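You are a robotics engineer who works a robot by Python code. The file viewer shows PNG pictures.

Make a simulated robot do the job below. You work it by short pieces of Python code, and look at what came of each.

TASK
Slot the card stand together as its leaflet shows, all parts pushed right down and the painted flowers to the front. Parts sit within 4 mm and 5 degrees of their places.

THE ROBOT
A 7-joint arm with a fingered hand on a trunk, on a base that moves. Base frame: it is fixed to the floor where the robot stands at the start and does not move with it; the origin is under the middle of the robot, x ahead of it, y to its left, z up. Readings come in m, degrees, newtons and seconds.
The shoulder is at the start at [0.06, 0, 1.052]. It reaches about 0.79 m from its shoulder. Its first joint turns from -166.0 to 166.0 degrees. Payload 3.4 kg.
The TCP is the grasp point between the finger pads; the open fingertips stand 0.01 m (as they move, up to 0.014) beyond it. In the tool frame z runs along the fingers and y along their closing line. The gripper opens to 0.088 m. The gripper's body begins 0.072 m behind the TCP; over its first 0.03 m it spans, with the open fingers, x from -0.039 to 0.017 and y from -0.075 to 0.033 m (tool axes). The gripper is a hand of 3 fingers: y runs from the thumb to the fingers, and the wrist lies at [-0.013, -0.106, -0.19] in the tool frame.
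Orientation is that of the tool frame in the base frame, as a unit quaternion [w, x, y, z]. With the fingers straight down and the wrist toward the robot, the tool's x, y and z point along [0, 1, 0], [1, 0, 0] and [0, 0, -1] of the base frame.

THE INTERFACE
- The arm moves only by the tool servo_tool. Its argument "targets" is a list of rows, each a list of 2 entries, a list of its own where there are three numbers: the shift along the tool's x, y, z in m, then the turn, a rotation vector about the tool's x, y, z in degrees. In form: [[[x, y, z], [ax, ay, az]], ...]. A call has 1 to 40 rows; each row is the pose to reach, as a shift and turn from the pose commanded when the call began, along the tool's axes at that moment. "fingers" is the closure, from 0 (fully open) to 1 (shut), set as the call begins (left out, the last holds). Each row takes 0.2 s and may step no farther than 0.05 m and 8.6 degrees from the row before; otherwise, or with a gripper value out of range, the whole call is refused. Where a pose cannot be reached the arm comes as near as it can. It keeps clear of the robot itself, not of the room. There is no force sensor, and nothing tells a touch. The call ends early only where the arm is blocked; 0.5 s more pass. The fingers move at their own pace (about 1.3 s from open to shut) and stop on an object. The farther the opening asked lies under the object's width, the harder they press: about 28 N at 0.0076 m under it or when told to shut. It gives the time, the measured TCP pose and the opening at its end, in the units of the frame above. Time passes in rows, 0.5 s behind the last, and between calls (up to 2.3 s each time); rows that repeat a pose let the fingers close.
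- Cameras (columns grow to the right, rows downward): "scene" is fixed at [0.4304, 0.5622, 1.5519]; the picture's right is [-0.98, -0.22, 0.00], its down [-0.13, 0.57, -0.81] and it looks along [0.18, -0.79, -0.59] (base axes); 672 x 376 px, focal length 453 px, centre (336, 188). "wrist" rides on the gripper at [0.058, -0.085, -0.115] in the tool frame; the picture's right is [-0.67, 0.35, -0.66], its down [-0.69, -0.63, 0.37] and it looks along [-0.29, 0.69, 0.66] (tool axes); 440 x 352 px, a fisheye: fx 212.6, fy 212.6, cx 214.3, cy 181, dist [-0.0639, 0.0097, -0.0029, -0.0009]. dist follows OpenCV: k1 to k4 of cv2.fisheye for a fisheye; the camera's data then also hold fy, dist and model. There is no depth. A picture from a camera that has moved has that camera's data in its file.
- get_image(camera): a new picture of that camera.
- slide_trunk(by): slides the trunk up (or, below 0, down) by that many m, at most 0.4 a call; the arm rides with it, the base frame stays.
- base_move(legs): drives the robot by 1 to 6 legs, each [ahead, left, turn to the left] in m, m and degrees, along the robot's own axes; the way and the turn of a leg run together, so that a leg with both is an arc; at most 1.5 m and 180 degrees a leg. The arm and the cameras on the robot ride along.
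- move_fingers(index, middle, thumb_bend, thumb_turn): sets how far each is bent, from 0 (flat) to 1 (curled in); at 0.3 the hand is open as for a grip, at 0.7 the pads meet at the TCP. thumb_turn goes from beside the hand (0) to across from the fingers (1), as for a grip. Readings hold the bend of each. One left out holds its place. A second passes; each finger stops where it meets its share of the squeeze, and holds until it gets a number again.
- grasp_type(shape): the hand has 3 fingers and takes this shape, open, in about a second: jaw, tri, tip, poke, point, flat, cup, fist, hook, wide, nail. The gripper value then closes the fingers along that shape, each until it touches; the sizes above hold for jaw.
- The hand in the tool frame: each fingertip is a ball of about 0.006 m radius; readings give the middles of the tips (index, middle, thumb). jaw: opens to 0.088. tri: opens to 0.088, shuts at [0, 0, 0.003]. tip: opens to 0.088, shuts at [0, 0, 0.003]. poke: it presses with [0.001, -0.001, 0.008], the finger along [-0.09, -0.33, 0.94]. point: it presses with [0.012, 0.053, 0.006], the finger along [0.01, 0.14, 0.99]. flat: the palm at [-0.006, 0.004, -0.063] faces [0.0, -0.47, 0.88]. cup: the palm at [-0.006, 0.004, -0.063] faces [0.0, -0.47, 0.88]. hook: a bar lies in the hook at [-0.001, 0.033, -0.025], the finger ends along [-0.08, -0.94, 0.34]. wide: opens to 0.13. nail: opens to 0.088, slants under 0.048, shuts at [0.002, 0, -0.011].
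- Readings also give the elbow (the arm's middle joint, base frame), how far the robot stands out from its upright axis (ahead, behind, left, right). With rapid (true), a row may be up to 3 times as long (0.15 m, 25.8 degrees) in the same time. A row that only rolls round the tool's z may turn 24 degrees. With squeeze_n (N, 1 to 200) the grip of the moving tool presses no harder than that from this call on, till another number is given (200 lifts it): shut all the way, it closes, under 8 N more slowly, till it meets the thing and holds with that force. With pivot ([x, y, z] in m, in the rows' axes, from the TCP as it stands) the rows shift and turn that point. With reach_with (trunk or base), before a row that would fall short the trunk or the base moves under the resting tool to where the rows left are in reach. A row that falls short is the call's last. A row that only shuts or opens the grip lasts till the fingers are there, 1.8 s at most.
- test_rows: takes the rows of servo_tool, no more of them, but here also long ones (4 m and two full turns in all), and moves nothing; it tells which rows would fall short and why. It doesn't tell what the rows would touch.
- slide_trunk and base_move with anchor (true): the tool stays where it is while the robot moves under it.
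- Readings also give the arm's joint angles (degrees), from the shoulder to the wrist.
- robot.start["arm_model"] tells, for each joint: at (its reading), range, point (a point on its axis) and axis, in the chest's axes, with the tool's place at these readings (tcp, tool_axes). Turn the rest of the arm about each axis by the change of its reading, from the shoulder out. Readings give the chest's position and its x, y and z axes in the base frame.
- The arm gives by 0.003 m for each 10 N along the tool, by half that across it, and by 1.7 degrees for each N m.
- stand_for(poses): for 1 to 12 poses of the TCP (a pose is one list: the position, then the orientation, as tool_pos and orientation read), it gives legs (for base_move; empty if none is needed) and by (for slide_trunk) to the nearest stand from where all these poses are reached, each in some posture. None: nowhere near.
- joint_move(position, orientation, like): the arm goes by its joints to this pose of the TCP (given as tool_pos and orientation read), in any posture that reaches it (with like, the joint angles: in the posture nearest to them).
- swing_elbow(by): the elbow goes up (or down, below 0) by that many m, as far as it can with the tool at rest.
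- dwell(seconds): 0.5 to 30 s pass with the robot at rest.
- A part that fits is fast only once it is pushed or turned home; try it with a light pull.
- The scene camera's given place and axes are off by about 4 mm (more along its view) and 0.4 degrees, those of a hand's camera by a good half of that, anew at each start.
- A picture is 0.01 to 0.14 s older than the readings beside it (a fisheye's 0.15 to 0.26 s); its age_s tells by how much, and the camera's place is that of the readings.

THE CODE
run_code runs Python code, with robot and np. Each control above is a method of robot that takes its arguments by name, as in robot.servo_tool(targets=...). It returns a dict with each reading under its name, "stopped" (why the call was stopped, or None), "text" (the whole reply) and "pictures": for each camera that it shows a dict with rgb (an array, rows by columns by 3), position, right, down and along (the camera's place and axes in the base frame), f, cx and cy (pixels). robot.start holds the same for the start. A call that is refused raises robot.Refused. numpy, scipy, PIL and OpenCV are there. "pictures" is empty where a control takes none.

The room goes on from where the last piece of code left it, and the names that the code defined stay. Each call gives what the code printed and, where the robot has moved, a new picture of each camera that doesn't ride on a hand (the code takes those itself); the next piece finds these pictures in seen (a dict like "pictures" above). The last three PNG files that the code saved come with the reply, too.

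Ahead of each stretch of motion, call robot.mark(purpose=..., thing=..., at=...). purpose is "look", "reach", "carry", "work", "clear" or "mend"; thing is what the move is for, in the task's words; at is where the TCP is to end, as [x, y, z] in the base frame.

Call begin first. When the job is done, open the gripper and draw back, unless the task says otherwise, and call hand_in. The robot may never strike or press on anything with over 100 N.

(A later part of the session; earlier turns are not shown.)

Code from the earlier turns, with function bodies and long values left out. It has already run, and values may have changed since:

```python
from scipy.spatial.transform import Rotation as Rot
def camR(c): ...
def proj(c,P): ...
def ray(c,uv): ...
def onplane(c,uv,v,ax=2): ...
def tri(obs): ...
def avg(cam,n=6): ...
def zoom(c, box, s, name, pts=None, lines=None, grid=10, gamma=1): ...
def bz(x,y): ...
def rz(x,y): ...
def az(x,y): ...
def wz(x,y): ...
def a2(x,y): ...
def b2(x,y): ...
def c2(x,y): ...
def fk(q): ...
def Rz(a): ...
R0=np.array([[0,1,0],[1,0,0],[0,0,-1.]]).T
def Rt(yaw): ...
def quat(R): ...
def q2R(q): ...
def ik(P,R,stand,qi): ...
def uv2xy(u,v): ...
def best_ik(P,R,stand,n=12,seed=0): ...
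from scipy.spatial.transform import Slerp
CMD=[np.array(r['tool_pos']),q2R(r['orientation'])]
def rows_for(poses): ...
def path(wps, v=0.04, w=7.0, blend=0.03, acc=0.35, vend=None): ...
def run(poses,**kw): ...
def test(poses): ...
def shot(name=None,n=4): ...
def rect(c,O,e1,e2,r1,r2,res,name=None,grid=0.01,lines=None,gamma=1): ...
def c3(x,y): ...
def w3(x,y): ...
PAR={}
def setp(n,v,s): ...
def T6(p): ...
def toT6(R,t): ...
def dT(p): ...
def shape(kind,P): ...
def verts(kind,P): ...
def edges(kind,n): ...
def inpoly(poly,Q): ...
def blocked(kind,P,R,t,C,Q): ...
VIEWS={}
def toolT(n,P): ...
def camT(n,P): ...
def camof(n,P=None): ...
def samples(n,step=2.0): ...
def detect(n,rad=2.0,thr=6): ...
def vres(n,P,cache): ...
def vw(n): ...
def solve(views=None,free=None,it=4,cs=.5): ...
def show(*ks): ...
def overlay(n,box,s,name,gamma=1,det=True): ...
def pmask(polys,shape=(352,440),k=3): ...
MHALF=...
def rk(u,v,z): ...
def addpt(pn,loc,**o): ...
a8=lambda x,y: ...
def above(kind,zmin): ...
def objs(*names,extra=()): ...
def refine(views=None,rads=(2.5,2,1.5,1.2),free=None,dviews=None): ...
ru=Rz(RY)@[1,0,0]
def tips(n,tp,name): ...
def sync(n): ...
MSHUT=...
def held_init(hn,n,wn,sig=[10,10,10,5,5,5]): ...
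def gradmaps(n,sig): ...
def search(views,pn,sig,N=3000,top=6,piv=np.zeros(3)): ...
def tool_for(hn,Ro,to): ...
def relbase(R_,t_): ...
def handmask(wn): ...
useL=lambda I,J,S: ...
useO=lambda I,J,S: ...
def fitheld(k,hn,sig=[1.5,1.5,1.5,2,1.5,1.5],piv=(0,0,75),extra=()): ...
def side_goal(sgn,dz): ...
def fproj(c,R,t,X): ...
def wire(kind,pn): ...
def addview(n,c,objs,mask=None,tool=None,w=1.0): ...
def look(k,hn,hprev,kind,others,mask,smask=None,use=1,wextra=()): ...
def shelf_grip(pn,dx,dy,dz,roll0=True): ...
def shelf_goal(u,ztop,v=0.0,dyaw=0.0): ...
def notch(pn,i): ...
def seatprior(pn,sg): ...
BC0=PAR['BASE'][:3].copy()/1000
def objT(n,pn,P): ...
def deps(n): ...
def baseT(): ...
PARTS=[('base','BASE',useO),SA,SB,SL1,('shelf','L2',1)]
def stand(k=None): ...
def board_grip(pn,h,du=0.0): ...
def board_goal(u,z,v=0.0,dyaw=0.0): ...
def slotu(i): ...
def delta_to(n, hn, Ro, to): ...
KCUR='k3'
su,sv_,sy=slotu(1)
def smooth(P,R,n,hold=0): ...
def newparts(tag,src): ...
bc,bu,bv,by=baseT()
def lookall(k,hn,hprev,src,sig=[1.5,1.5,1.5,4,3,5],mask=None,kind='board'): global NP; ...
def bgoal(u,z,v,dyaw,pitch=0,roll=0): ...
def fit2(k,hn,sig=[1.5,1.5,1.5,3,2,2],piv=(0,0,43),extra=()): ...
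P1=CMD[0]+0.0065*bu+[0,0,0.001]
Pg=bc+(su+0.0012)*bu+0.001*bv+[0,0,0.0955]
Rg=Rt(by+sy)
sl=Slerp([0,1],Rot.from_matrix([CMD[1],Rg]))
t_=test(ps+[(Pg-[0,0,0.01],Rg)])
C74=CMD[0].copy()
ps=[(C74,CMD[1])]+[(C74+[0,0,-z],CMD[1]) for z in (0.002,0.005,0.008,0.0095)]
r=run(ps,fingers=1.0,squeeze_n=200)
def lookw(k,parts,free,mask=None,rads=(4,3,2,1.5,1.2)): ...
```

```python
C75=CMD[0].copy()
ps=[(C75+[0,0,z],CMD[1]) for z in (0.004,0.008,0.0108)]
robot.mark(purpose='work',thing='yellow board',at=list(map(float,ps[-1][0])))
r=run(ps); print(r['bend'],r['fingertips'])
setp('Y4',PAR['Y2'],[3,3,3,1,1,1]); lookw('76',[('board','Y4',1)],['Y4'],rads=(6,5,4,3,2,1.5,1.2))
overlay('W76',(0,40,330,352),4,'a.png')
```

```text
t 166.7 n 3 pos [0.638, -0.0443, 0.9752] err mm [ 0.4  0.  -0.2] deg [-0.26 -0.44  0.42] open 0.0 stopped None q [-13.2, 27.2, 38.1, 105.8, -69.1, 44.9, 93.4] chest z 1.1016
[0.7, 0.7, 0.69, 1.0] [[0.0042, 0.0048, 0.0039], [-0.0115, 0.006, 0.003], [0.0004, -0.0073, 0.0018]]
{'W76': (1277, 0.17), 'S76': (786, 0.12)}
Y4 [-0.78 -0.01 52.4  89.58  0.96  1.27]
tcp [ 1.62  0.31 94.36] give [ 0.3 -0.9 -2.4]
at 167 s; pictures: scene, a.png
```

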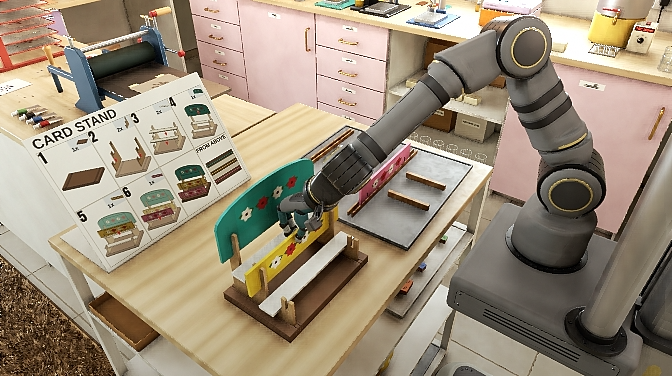

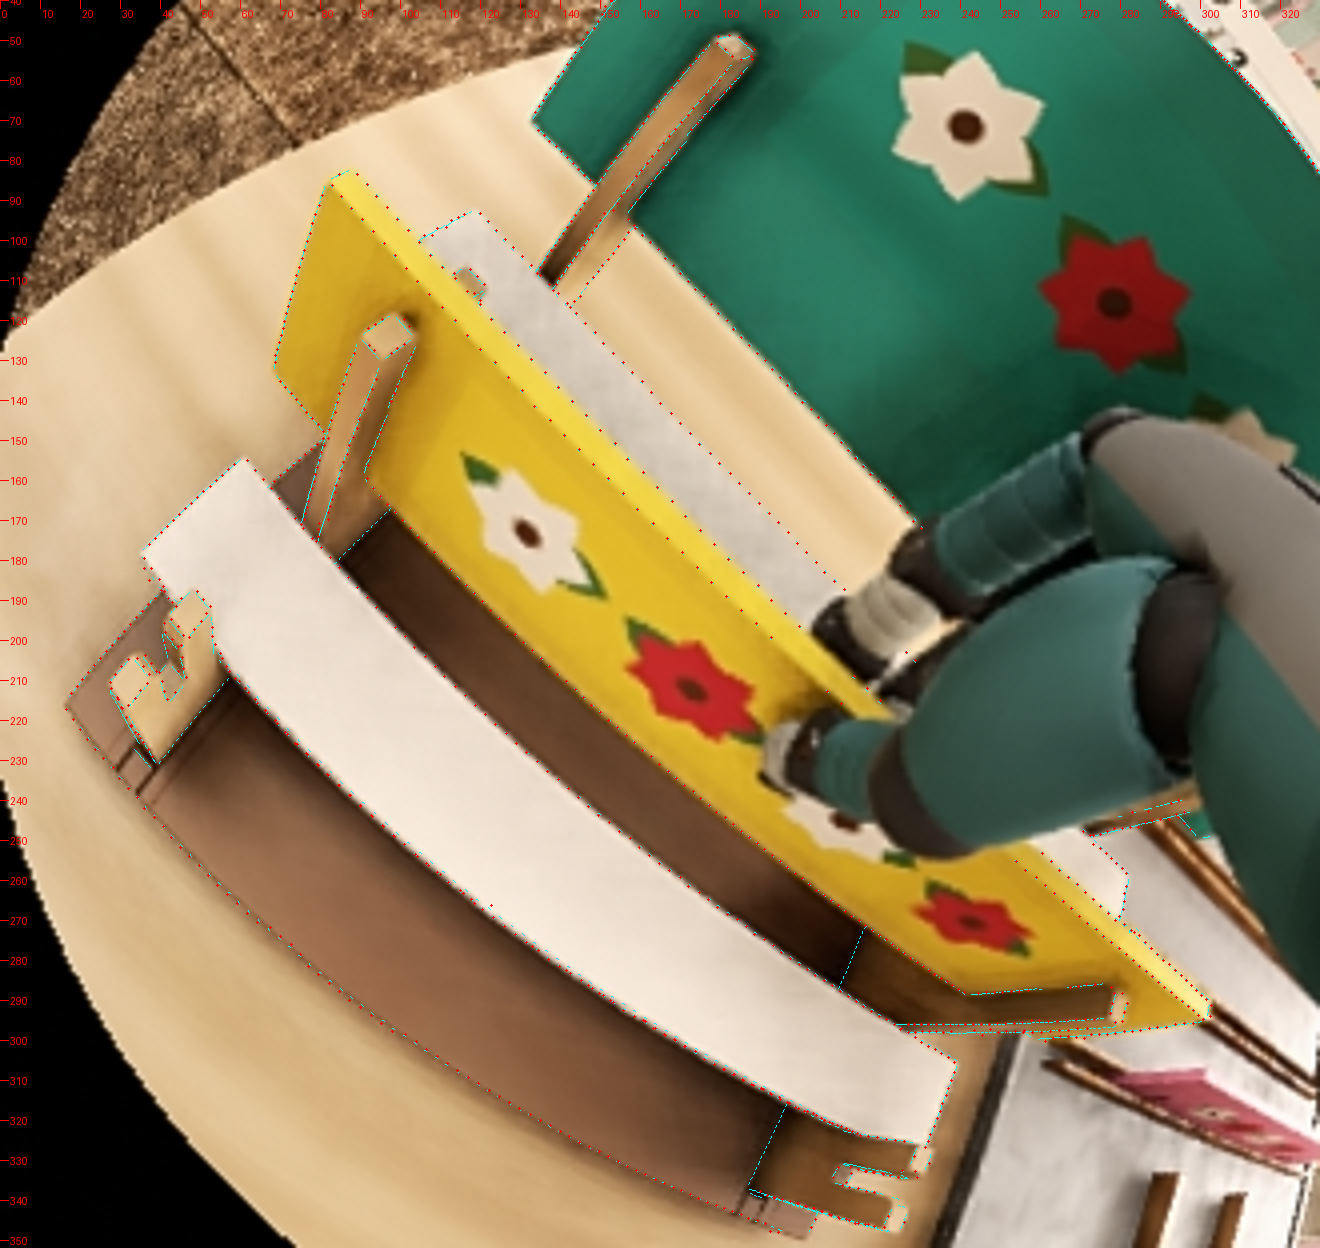

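```python
Rh,th=T6(PAR['hY15']); n_h=Rh[:,1]; print(n_h)
tips=np.array([[0.004,0.016,0.0052],[-0.0096,0.0101,0.0043],[0.0025,-0.0008,-0.0001]])@R0.T
print(((tips-th)@Rh*1000).round(1))
pp=tips[2]-n_h*((tips[2]-th)@n_h)
ex=np.cross(n_h,[0,0,1]); ex/=np.linalg.norm(ex); Rh2=np.c_[ex,n_h,np.cross(ex,n_h)]
setp('hP0',toT6(Rh2,pp-Rh2@[0,0,0.0435]),[10,10,10,5,5,5]); show('hP0','P2')
Rh2,th2=T6(PAR['hP0'])
print('tips',((tips-th2)@Rh2*1000).round(1))
to55=np.array([[0.0046,0.0255,0.0035],[-0.0087,0.0253,0.003],[0,-0.0272,0.003]])@R0.T
print('open tips',((to55-th2)@Rh2*1000).round(1))
Rp,tp=T6(PAR['P2']); print(relbase(Rp,tp))
def pink_grip(pn):
    Rp,tp=T6(PAR[pn]); Rv=Rz(PAR[pn][3]); return tool_for('hP0',Rv,tp+Rp@[0,0,0.0435]-[0,0,0.0435])
Pp,Rpk=pink_grip('P2'); print(Pp,relbase(np.eye(3),Pp),Rpk)
C=CMD[0].copy(); Cs=C+[0,0,-0.006]
Pa=Pp-0.005*ru+[0,0,0.045]
sl=Slerp([0,1],Rot.from_matrix([CMD[1],Rpk]))
wps=[(Cs-0.008*bu+[0,0,0.004],CMD[1]),(bc-0.010*bu-0.005*bv+[0,0,0.142],CMD[1]),(bc-0.012*bu-0.14*bv+[0,0,0.145],sl(0.3).as_matrix()),(bc+0.008*bu-0.30*bv+[0,0,0.12],sl(0.8).as_matrix()),(Pa,Rpk)]
sv0=CMD[0].copy(); CMD[0]=Cs; ps=path(wps,v=0.042,w=7,blend=0.012,acc=0.25); CMD[0]=sv0
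print(len(ps)); print(np.array([relbase(np.eye(3),p)[:3] for p,_ in ps]))
t_=test(ps+[(Pp,Rpk)])
```

```text
[-0.9215  0.3661  0.1295]
[[ 8.2 -9.6 37.8]
 [-6.  -9.  42.1]
 [ 1.6  6.  42.8]]
hP0 [ -0.5    2.38 -43.81  68.34   0.     7.44] +- [0.]
P2 [ 508.91 -419.3   865.98   68.41    0.03   -0.  ] +- [0.73 0.87 1.65 0.12 0.1  0.46]
tips [[ 7.6 -9.6 40.2]
 [-7.2 -9.  41. ]
 [-0.   6.  43.5]]
open tips [[ 11.7 -17.9  43. ]
 [ -0.8 -22.5  44.1]
 [-12.1  29.   37.4]]
[  35.17 -394.02  -12.63   92.29    0.03   -0.  ]
[ 0.5041 -0.4196  0.9096] [  30.91 -396.2    30.98   23.89    0.      0.  ] [[ 0.0017  0.9927  0.1204]
 [ 0.9989  0.0041 -0.0476]
 [-0.0478  0.1203 -0.9916]]
15
[[  -5.26    0.6    96.67]
 [  -8.3    -1.54  114.56]
 [  -9.94   -8.46  139.53]
 [ -10.68  -44.71  142.89]
 [ -11.29  -83.23  143.75]
 [ -11.91 -121.74  144.61]
 [  -9.74 -159.87  141.92]
 [  -5.06 -197.66  136.02]
 [  -0.38 -235.45  130.12]
 [   4.3  -273.23  124.22]
 [   9.53 -310.07  115.44]
 [  16.08 -344.6    99.66]
 [  21.   -370.5    87.82]
 [  24.27 -387.76   79.93]
 [  25.91 -396.4    75.98]]
every row is in reach
fingertips at the last pose, as now bent (base frame): [[0.511, -0.416, 0.906], [0.512, -0.433, 0.907], [0.499, -0.421, 0.906]]
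at 167 s; pictures: scene
```

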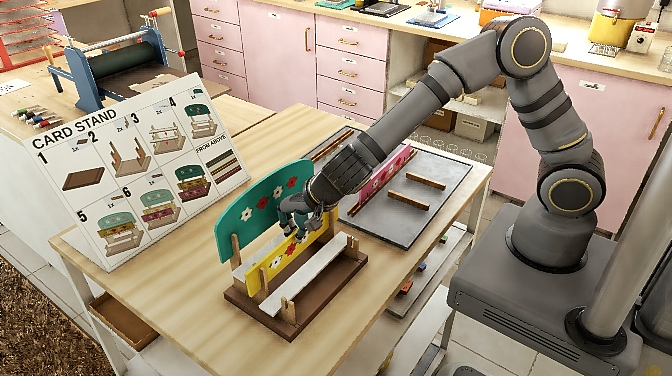

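```python
robot.mark(purpose='work',thing='yellow board',at=list(map(float,Cs)))
r=run([(C+[0,0,-0.003],CMD[1]),(Cs,CMD[1])])
Pa=Pp+0.003*ru+[0,0,0.042]
wps[-1]=(Pa,Rpk)
ps=path(wps,v=0.042,w=7,blend=0.012,acc=0.25)
ps=[(Cs-0.003*bu+[0,0,0.001],CMD[1])]+ps
robot.mark(purpose='reach',thing='pink board',at=list(map(float,Pa)))
r=run(ps,fingers=0.55,squeeze_n=12); print(r['bend'],r['fingertips'])
W=shot('a.png'); S=avg('scene',4)
print([ (n,VIEWS[n]['objs']) for n in VIEWS if any(o[1]=='P2' for o in VIEWS[n]['objs'])][-2:])
```

```text
t 167.4 n 2 pos [0.6369, -0.0444, 0.9725] err mm [-0.7 -0.1  3.1] deg [-0.36 -0.5   0.42] open 0.0 stopped None q [-13.7, 27.7, 37.7, 105.9, -70.0, 44.6, 94.3] chest z 1.1016
t 172.0 n 16 pos [0.5075, -0.4224, 0.9515] err mm [ 0.6 -1.7 -0.1] deg [-0.03 -0.38  0.18] open 0.0394 stopped None q [-3.1, 21.0, -33.4, 121.3, 85.9, 41.6, -120.3] chest z 1.1022
[0.52, 0.52, 0.51, 1.0] [[0.0048, 0.0251, 0.004], [-0.0087, 0.026, 0.0036], [-0.0001, -0.026, 0.0014]]
[('W51', [('board', 'P2', <function above.<locals>.f at 0x7f6500397600>), ('board', 'Y', <function above.<locals>.f at 0x7f65003bf4c0>), ('rails', 'r1', 0), ('rails', 'r2', 0), ('rails', 'r3', 0), ('rails', 'r4', 0)]), ('W52', [('board', 'P2', <function above.<locals>.f at 0x7f6500442980>), ('board', 'hY0', <function above.<locals>.f at 0x7f65003bd120>), ('rails', 'r1', 0), ('rails', 'r2', 0), ('rails', 'r3', 0), ('rails', 'r4', 0)])]
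at 172 s; pictures: scene, a.png
```

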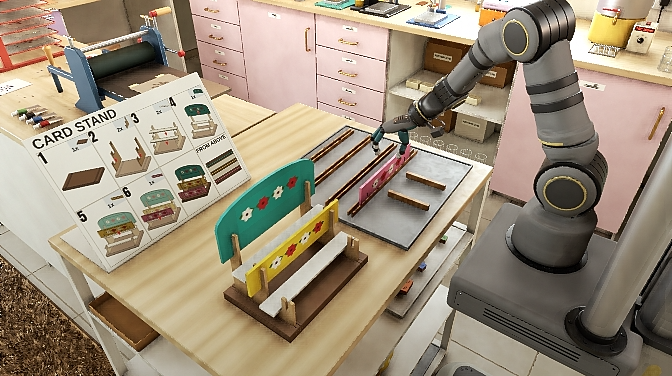

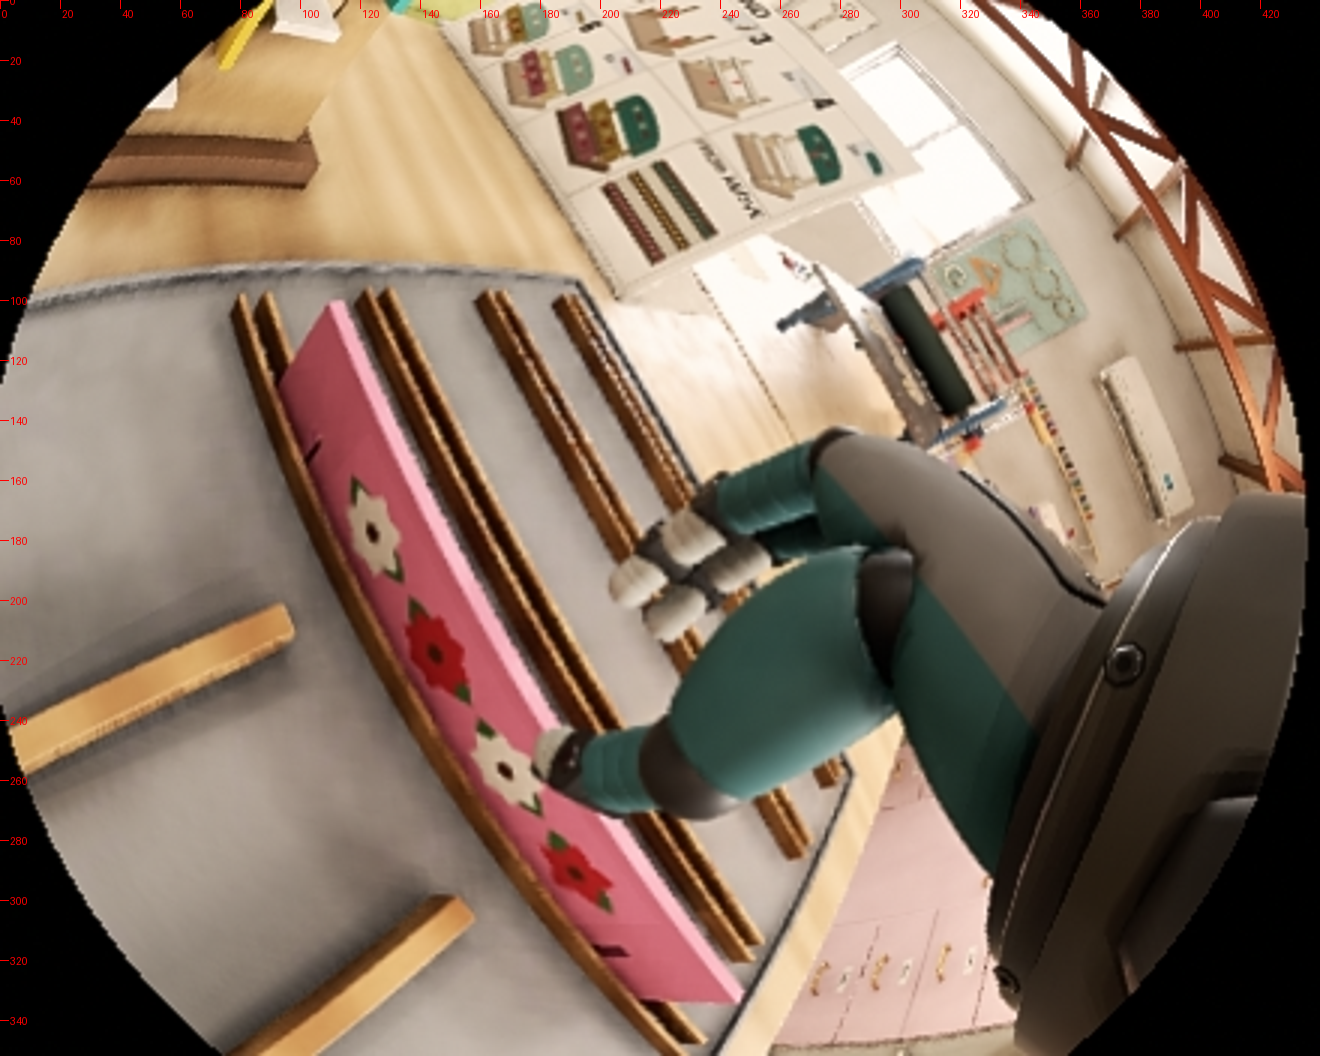

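```python
def bake(nm,src):
    Rw,tw=T6(PAR[src]); Q=Rz(-PAR[KCUR][2]); setp(nm,toT6(Q@Rw,BC0+Q@(tw-np.r_[PAR[KCUR][:2]/1000,0]-BC0)),[1]*6)
bake('YF','Y2'); PARTS.append(('board','YF',1))
use_p=VIEWS['W52']['objs'][0][2]
setp('P3',PAR['P2'],[3,3,1,1,0.5,3])
rails=[o for o in VIEWS['W52']['objs'] if o[0]=='rails']
addview('W77',W,[('board','P3',use_p)]+rails,MHALF)
addview('S77',S,stand()+[('board','P3',use_p)]+rails,handmask('W77'),tool='W77')
refine(['W77','S77'],rads=(4,3,2,1.5,1.2),free=['P3','n_W77','k3','YF'])
show('P3','n_W77','k3'); print('Y',relbase(*objT(None,'YF@k3',PAR)))
print('give',((toolT('W77',PAR)[1]-CMD[0])*1000).round(1)); print(r['text'])
overlay('W77',(0,40,330,352),4,'a.png'); overlay('S77',(200,110,450,350),5,'b.png')
```

```text
{'W77': (177, 0.09), 'S77': (1022, 0.13)}
P3 [ 508.73 -419.55  866.89   68.32    0.08   -0.41] +- [0.58 0.91 0.63 0.22 0.29 0.62]
n_W77 [ 0.32 -0.08 -0.7   0.   -0.01  0.01] +- [0.55 0.86 0.62 0.22 0.24 0.21]
k3 [-0.18  0.36  0.06] +- [0.07 0.11 0.05]
Y [ 0.42  0.48 50.71 89.85  0.18 -0.44]
give [ 2.4 -2.7  0.5]
time_s: 172.0
tool_pos: [0.5075, -0.4224, 0.9515]
orientation: [0.062, 0.704, 0.707, 0.028]
opening: 0.0394
shape: jaw
bend: [0.52, 0.52, 0.51, 1.0]
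fingertips: [[0.0048, 0.0251, 0.004], [-0.0087, 0.026, 0.0036], [-0.0001, -0.026, 0.0014]]
joint angles: [-3.1, 21.0, -33.4, 121.3, 85.9, 41.6, -120.3]
elbow: [0.2748, -0.2216, 1.3346]
joints allow a turn about the tool's z of: [360.0, -170.0]
trunk travel left (down, up): [-0.575, 0.015]
robot x, y, heading: [0.1096, -0.1376, -23.4]
stands out: [0.531, 0.271, 0.279, 0.276]
chest position: [0.1108, -0.1367, 1.1022]
chest axes: [[0.9156, -0.4021, 0.0003], [0.4021, 0.9156, -0.0003], [-0.0001, 0.0004, 1.0]]
at 172 s; pictures: a.png, b.png
```

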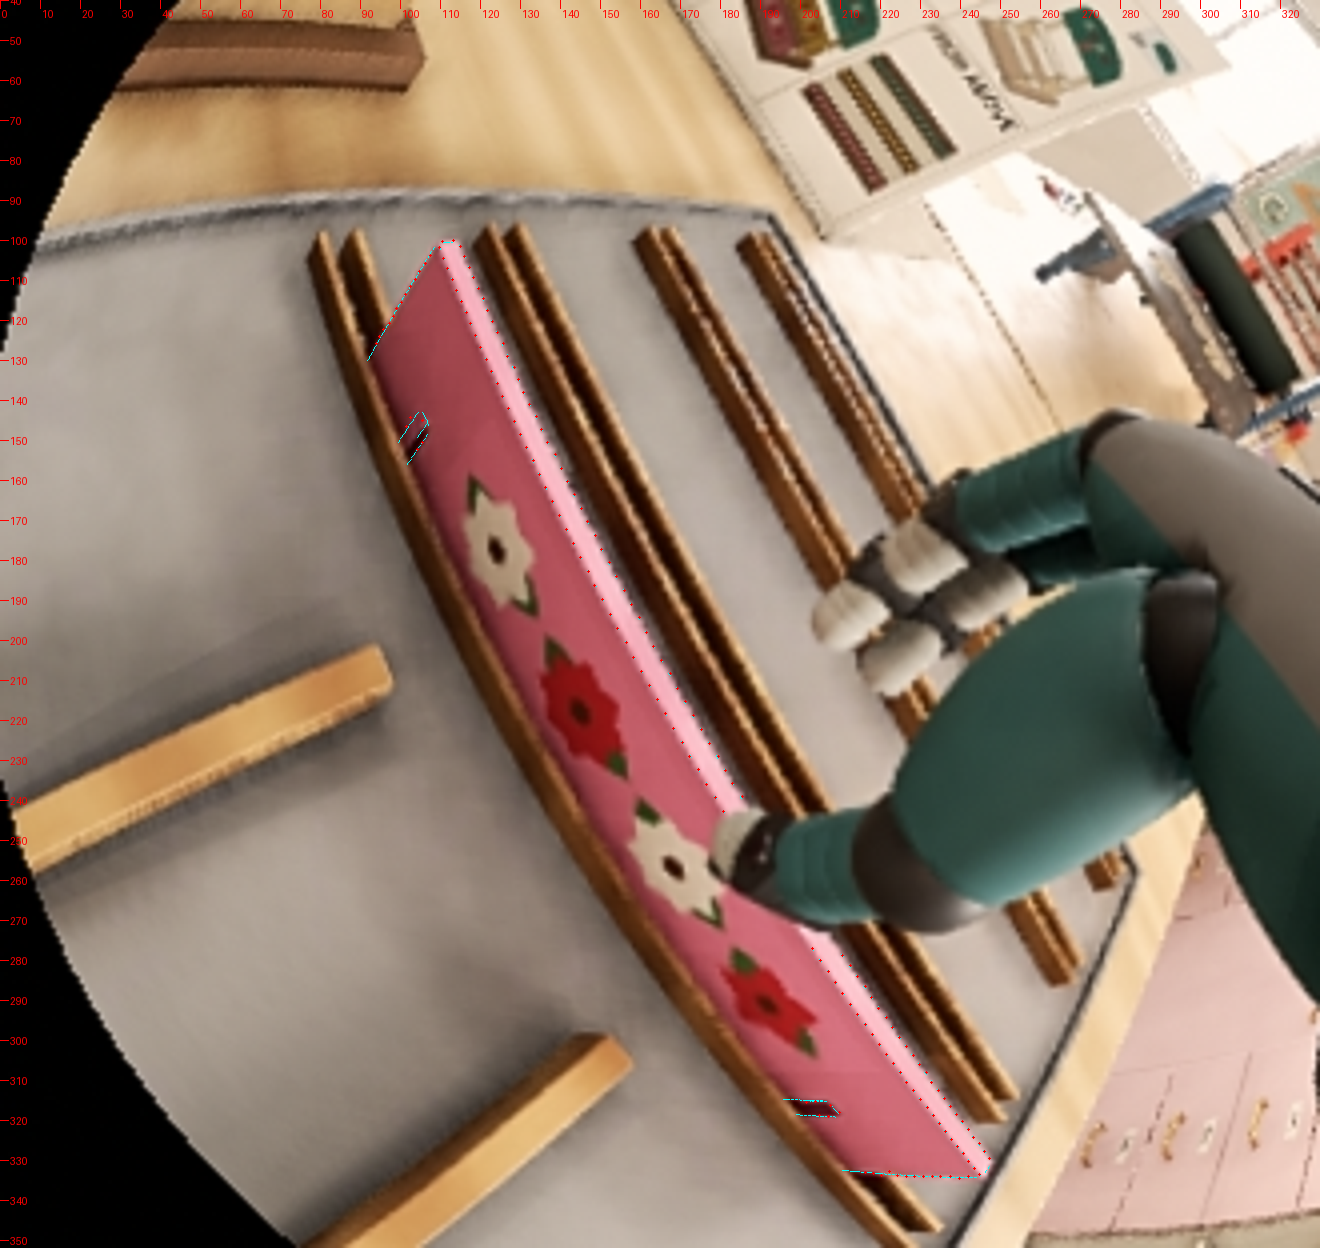

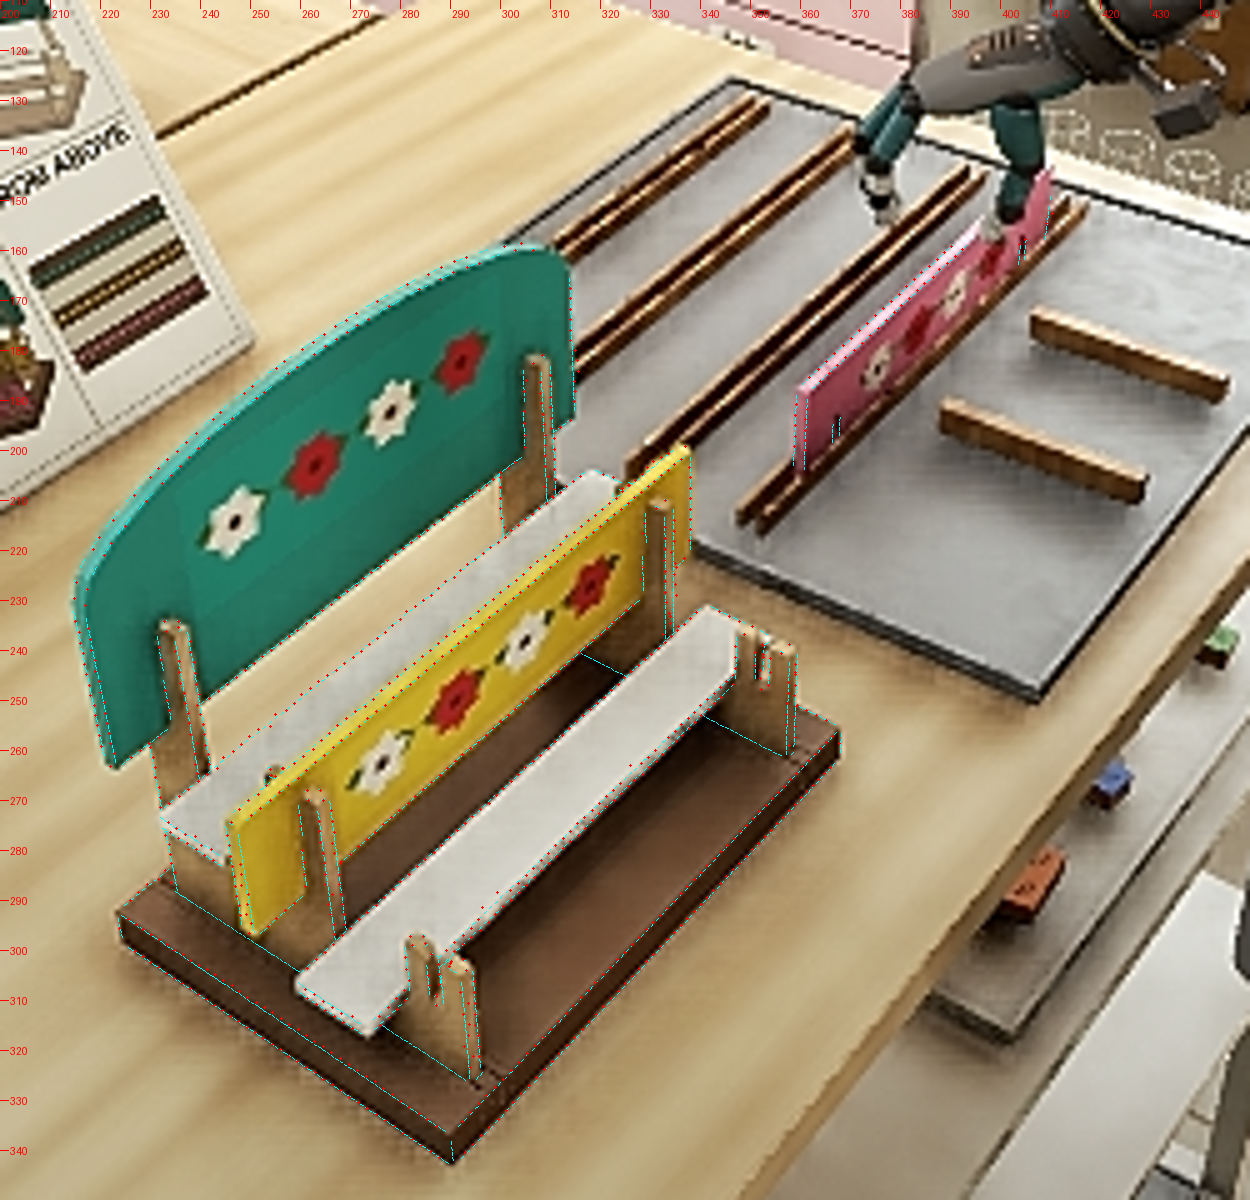

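```python
Pp,Rpk=pink_grip('P3')
gv=toolT('W77',PAR)[1]-CMD[0]; Pc=Pp-np.r_[gv[:2]*0.8,0.001]
print(Pp,Pc,Pc-CMD[0])
robot.mark(purpose='reach',thing='pink board',at=list(map(float,Pc)))
r=run(path([(Pc,Rpk)],v=0.014,w=5,acc=0.4))
x=robot.move_fingers(index=0.685,middle=0.685,thumb_bend=0.82); print(x['time_s'],x['opening'],x['bend'],x['fingertips'],x['stopped'])
W=shot(); S=avg('scene',4)
addview('W78',W,rails,MSHUT); held_init('hP1','W78','P3')
addview('W78',W,[('board','hP1',use_p)]+rails,MSHUT)
addview('S78',S,stand()+[('board','hP1',use_p)]+rails,handmask('W78'),tool='W78')
search(['W78','S78'],'hP1',[2,2,1,2,1,4],piv=np.array((0,0,10)),N=1500,top=4)
refine(['W78','S78'],rads=(3,2,1.5,1.2),free=['hP1','n_W78'])
show('hP1','hP0','n_W78'); print(toT6(*objT('W78','hP1',PAR)))
overlay('W78',(0,40,330,352),4,'a.png')
```

```text
[ 0.5037 -0.4197  0.9105] [ 0.5018 -0.4175  0.9095] [-0.0051  0.0032 -0.0421]
t 173.5 n 5 pos [0.5028, -0.4178, 0.9083] err mm [ 1.  -0.3 -1.2] deg [-0.19 -0.38  0.26] open 0.0394 stopped None q [-0.4, 27.2, -30.5, 123.3, 96.8, 42.7, -132.0] chest z 1.1022
175.0 0.0009 [0.57, 0.63, 0.76, 1.0] [[0.0048, 0.0169, 0.0052], [-0.0088, 0.0123, 0.0053], [0.0042, 0.0032, -0.0023]] None
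[np.float64(-0.833), np.float64(-0.832), np.float64(-0.832), np.float64(-0.832)]
{'W78': (185, 0.11), 'S78': (1012, 0.14)}
hP1 [ -1.86   1.25 -41.72  67.96   0.2   10.99] +- [0.41 0.39 0.17 0.21 0.21 0.55]
hP0 [ -0.5    2.38 -43.81  68.34   0.     7.44] +- [0.]
n_W78 [ 0.4  -0.11  0.24  0.   -0.01 -0.02] +- [0.64 0.91 0.77 0.23 0.25 0.22]
[ 507.1547 -419.8761  867.6921   68.2769    0.1441    3.1536]
at 175 s; pictures: scene, a.png
```

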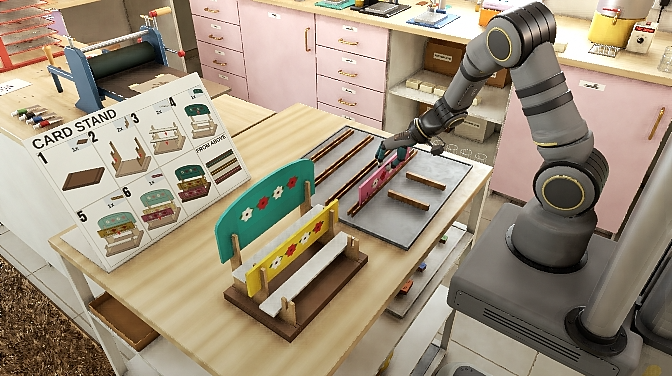

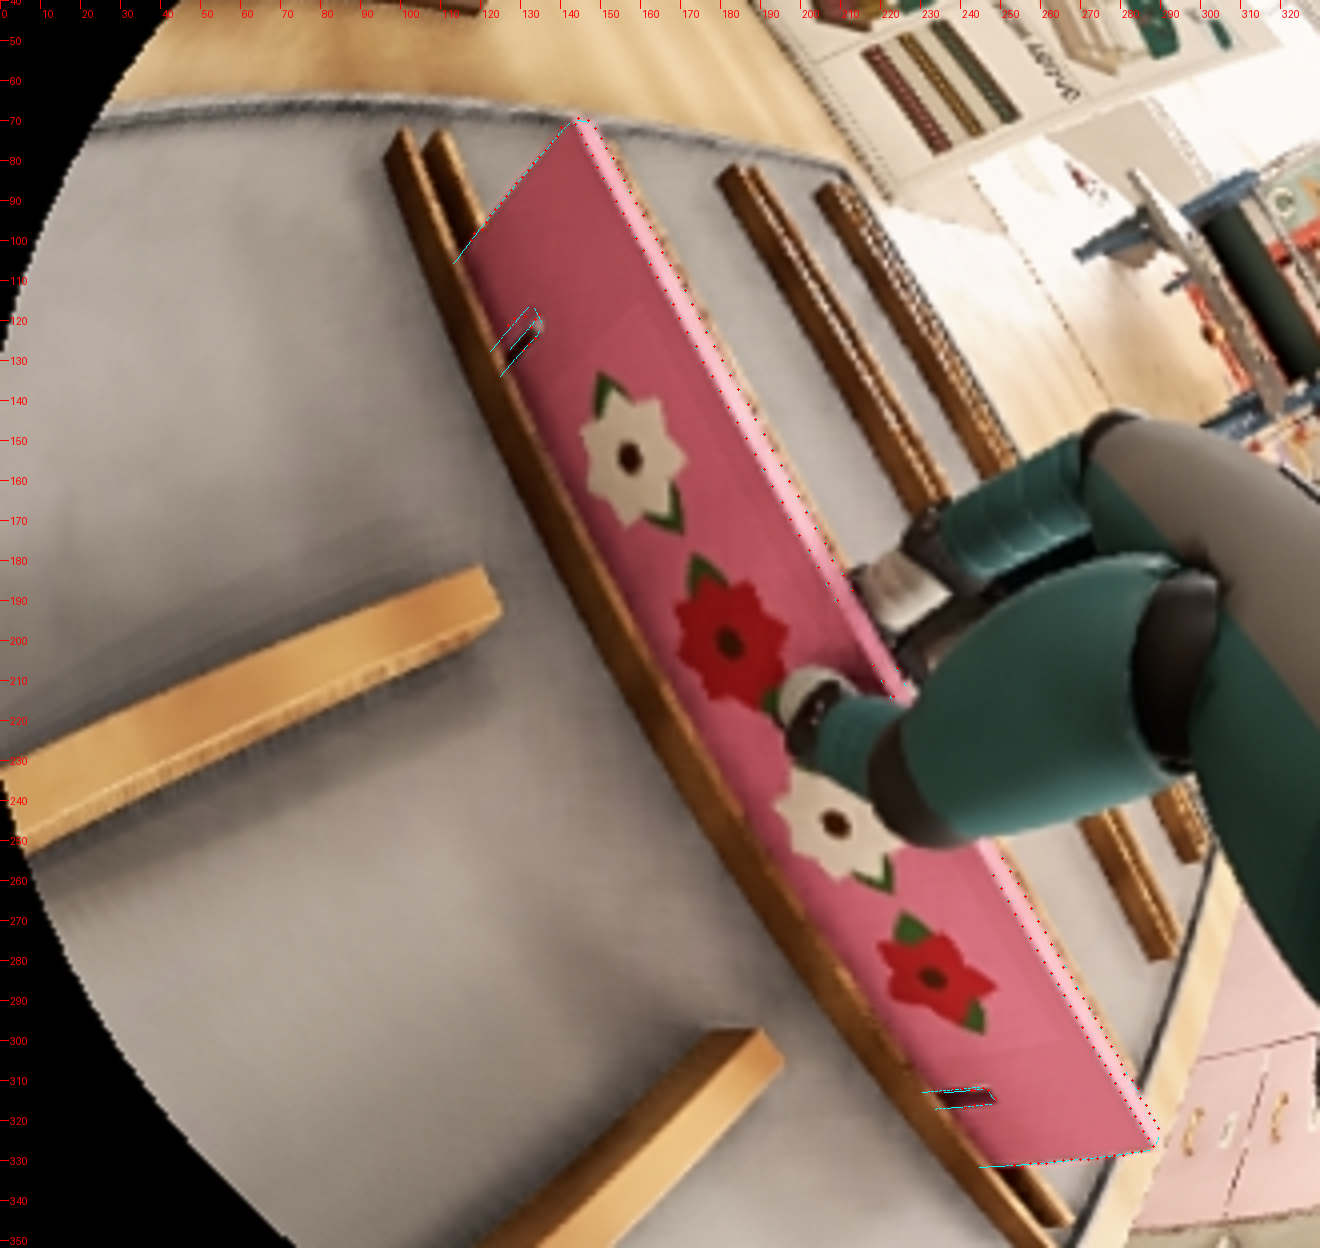

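```python
bc,bu,bv,by=baseT()
fu,fv,fy=slotu(0); print(fu,fv,fy)
setp('hPx',[-0.5,1.3,-42,67.5,0.2,8.5],[10,10,10,5,5,5])
def wp(u,v,z,dy=0): return tool_for('hPx',*bgoal(u,z,v,dy))
for cand in ([(0.02,-0.36,0.095),(-0.012,-0.27,0.125),(-0.055,-0.10,0.122),(fu,-0.02,0.105)],[(0.02,-0.36,0.095),(-0.03,-0.27,0.12),(-0.06,-0.12,0.11),(fu,-0.02,0.095)]):
    wps=[(CMD[0]+[0,0,0.03],CMD[1])]+[wp(*c_,dy=1.0*(c_[1]<-0.2)) for c_ in cand]+[wp(fu,0.002,0.072,fy)]
    ps=path(wps,v=0.03,w=5,blend=0.025,acc=0.2)
    print(len(ps)); t_=test(ps+[wp(fu,0,0.0,fy)])
    print(np.array([relbase(R_@R0.T@T6(PAR['hPx'])[0],p+R_@R0.T@T6(PAR['hPx'])[1]) for p,R_ in ps]))
```

```text
slots [array([-61.93, 100.08,  45.74]), array([ -62.5 , -100.29,   45.95])]
-0.062215000000000006 -0.00010500000000000398 -0.1632929716122847
22
every row is in reach
fingertips at the last pose, as now bent (base frame): [[0.592, -0.015, 0.916], [0.586, -0.029, 0.916], [0.577, -0.015, 0.922]]
[[  32.71 -393.93   -5.19   91.33    0.09    1.06]
 [  32.66 -393.8     6.14   91.33    0.09    1.06]
 [  31.34 -390.4    22.36   91.31    0.09    1.01]
 [  28.66 -383.11   43.33   91.22    0.06    0.72]
 [  24.36 -371.65   68.97   91.11    0.03    0.36]
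 [  19.06 -357.05   90.81   91.      0.      0.01]
 [  11.07 -334.87  103.41   91.      0.      0.  ]
 [   1.98 -309.33  111.92   91.      0.      0.  ]
 [  -7.02 -283.7   120.08   91.      0.      0.  ]
 [ -15.08 -257.21  124.29   90.93    0.      0.  ]
 [ -22.17 -229.79  124.32   90.76    0.      0.  ]
 [ -29.13 -202.26  123.84   90.6     0.      0.  ]
 [ -36.1  -174.73  123.35   90.44    0.      0.  ]
 [ -43.06 -147.2   122.87   90.28    0.      0.  ]
 [ -49.97 -119.67  122.32   90.12    0.      0.  ]
 [ -55.22  -92.08  119.76   90.      0.      0.  ]
 [ -58.21  -64.41  114.47   90.      0.      0.  ]
 [ -60.64  -37.05  108.1    90.      0.      0.  ]
 [ -61.86  -18.62   97.85   89.98    0.      0.  ]
 [ -62.21   -7.46   86.21   89.91    0.      0.  ]
 [ -62.21   -1.15   76.76   89.86    0.      0.  ]
 [ -62.21    2.     72.03   89.84    0.      0.  ]]
21
every row is in reach
fingertips at the last pose, as now bent (base frame): [[0.592, -0.015, 0.916], [0.586, -0.029, 0.916], [0.577, -0.015, 0.922]]
[[  32.71 -393.93   -4.92   91.33    0.09    1.06]
 [  32.62 -393.7     6.94   91.33    0.09    1.06]
 [  31.2  -390.     23.92   91.3     0.08    0.99]
 [  28.24 -382.     45.81   91.21    0.06    0.69]
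 [  23.74 -369.98   72.69   91.1     0.03    0.31]
 [  16.29 -353.81   93.38   91.      0.      0.  ]
 [   3.56 -330.41  103.25   91.      0.      0.  ]
 [ -10.5  -305.11  110.28   91.      0.      0.  ]
 [ -23.99 -279.54  116.7    91.      0.      0.  ]
 [ -33.4  -252.07  118.67   90.88    0.      0.  ]
 [ -39.4  -223.02  116.91   90.69    0.      0.  ]
 [ -45.22 -193.89  114.97   90.49    0.      0.  ]
 [ -51.05 -164.75  113.02   90.3     0.      0.  ]
 [ -56.7  -135.61  111.     90.1     0.      0.  ]
 [ -60.05 -106.32  107.87   90.      0.      0.  ]
 [ -60.96  -76.88  103.57   90.      0.      0.  ]
 [ -61.61  -47.43   99.15   90.      0.      0.  ]
 [ -62.03  -25.28   92.88   90.      0.      0.  ]
 [ -62.21  -10.44   84.77   89.93    0.      0.  ]
 [ -62.21   -2.12   76.33   89.87    0.      0.  ]
 [ -62.21    2.     72.03   89.84    0.      0.  ]]
at 175 s; pictures: scene
```

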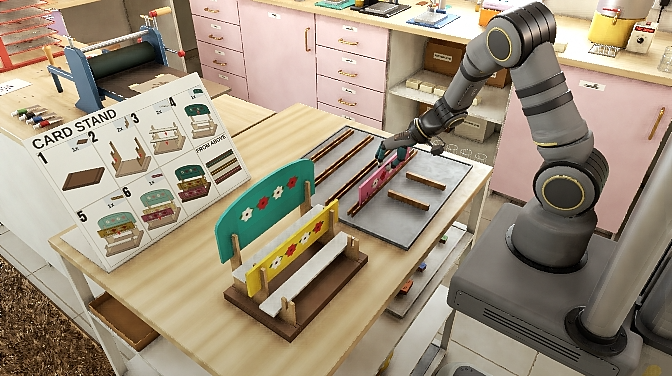

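```python
Pl=CMD[0]+[0,0,0.05]
robot.mark(purpose='carry',thing='pink board',at=list(map(float,wp(fu,0.002,0.072,fy)[0])))
r=run(path([(Pl,CMD[1])],v=0.016,w=5,acc=0.25)); print(r['bend'],r['fingertips'])
W=shot(); S=avg('scene',4); setp('hP2',PAR['hP1'],[10,10,10,5,5,5])
addview('W79',W,[('board','hP2',1)],MSHUT)
addview('S79',S,stand()+[('board','hP2',1)],handmask('W79'),tool='W79')
search(['W79','S79'],'hP2',[2,2,1.5,6,3,4],piv=np.array((0,0,43)),N=4000,top=4)
refine(['W79','S79'],rads=(3,2,1.5,1.2),free=['hP2','n_W79'])
show('hP2','n_W79'); print(relbase(*objT('W79','hP2',PAR)))
overlay('W79',(0,40,330,352),4,'a.png')
```

```text
t 176.9 n 7 pos [0.5034, -0.4181, 0.9594] err mm [ 1.6 -0.6 -0.1] deg [-0.19 -0.38  0.26] open 0.0008 stopped None q [-3.0, 18.1, -33.2, 123.2, 83.9, 40.6, -119.5] chest z 1.1022
[0.57, 0.63, 0.74, 1.0] [[0.0048, 0.0169, 0.0052], [-0.0101, 0.0114, 0.0048], [0.0032, 0.0041, -0.0027]]
[np.float64(-0.821), np.float64(-0.821), np.float64(-0.821), np.float64(-0.821)]
{'W79': (326, 0.12), 'S79': (1041, 0.13)}
hP2 [ -3.     1.63 -40.67  70.25  -0.22  14.18] +- [0.14 0.2  0.14 0.11 0.13 0.16]
n_W79 [ 0.14  0.39 -0.57 -0.06 -0.   -0.03] +- [0.49 0.89 0.71 0.23 0.23 0.2 ]
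[  31.84 -394.14   38.63   94.48    0.07    6.38]
at 177 s; pictures: scene, a.png
```

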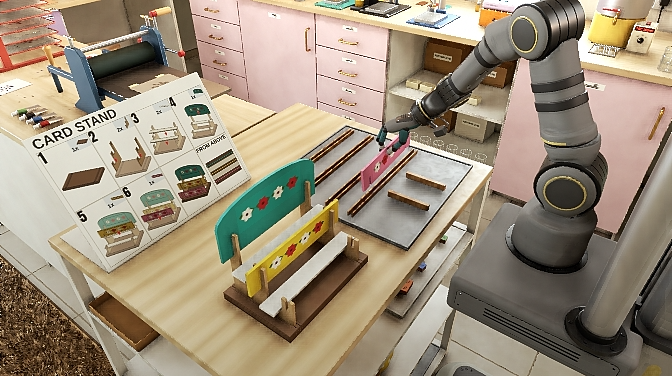

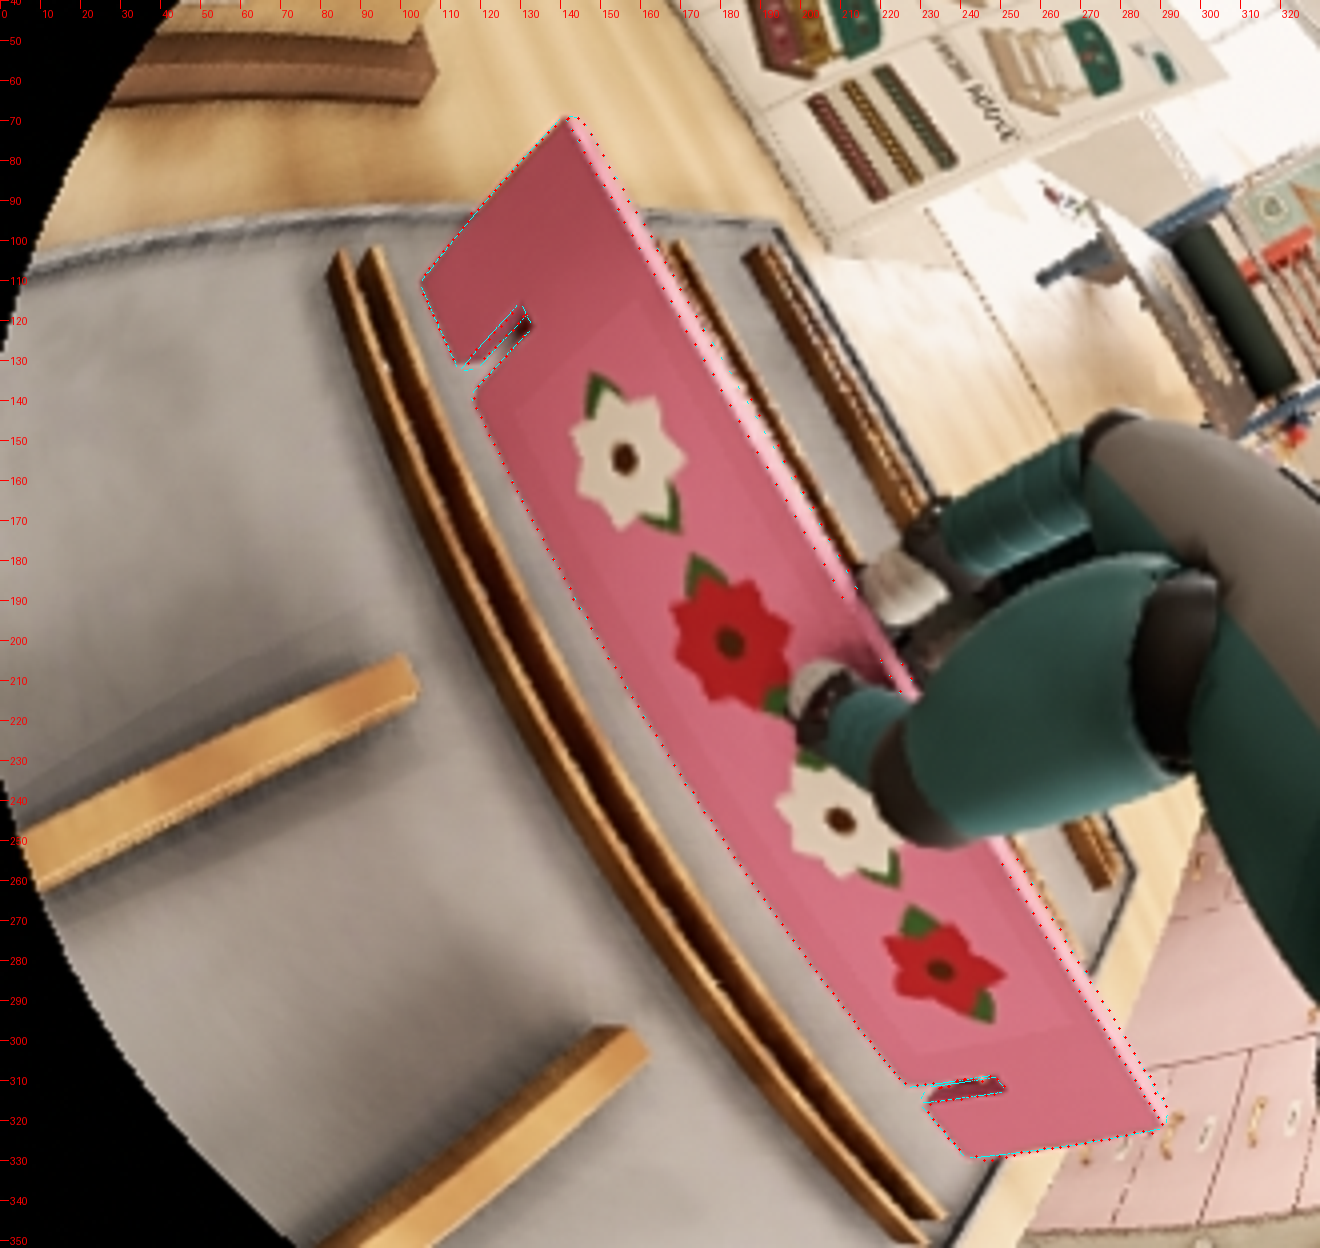

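```python
sync('W79')
def wp(u,v,z,dy=0,roll=0): return tool_for('hP2',*bgoal(u,z,v,dy,0,roll))
wps=[wp(0.02,-0.365,0.10,4,6.4),wp(-0.022,-0.27,0.124,3,6),wp(-0.058,-0.12,0.112,1,3),wp(fu,-0.02,0.095,0,0.5),wp(fu,0.002,0.071,fy)]
ps=path(wps,v=0.028,w=4,blend=0.025,acc=0.2)
print(len(ps)); t_=test(ps+[wp(fu,0,0.0,fy)])
if t_['text'].startswith('every'):
    robot.mark(purpose='carry',thing='pink board',at=list(map(float,ps[-1][0])))
    r=run(ps+[ps[-1]]); print(r['bend'],r['fingertips'])
    look('80','hP3','hP2','board',stand(),MSHUT); fit2('80','hP3',sig=[2,2,1.5,6,3,4],extra=('k3',))
    overlay('W80',(0,40,330,352),4,'a.png')
```

```text
sync [ 1.5 -0.1 -1.5] [-0.15 -0.32  0.37]
21
every row is in reach
fingertips at the last pose, as now bent (base frame): [[0.592, -0.015, 0.918], [0.586, -0.029, 0.918], [0.577, -0.015, 0.923]]
t 184.0 n 22 pos [0.5769, -0.016, 0.9898] err mm [ 3.4 -0.7 -0.1] deg [ 0.13  0.08 -0.01] open 0.001 stopped None q [74.3, -13.4, 126.4, 128.8, -82.5, 20.3, 110.2] chest z 1.1024
[0.57, 0.63, 0.74, 1.0] [[0.0059, 0.0162, 0.0053], [-0.0101, 0.0114, 0.0048], [0.0032, 0.0041, -0.0027]]
{'W80': (1114, 0.27), 'S80': (856, 0.17)}
[np.float64(-0.865), np.float64(-0.865), np.float64(-0.865), np.float64(-0.865)]
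{'W80': (1097, 0.18), 'S80': (851, 0.14)}
hP3 [ -3.31   2.27 -40.97  70.84  -0.43  14.93] +- [0.11 0.15 0.12 0.08 0.09 0.15]
n_W80 [ 0.36 -0.59 -0.86  0.12  0.27 -0.02] +- [0.13 0.18 0.1  0.06 0.06 0.08]
k3 [-0.16  0.32  0.07] +- [0.07 0.11 0.05]
rel [-59.12   4.04  70.85  90.6   -0.16   1.13] give [ 4.1 -0.3  0.3]
at 184 s; pictures: scene, a.png
```

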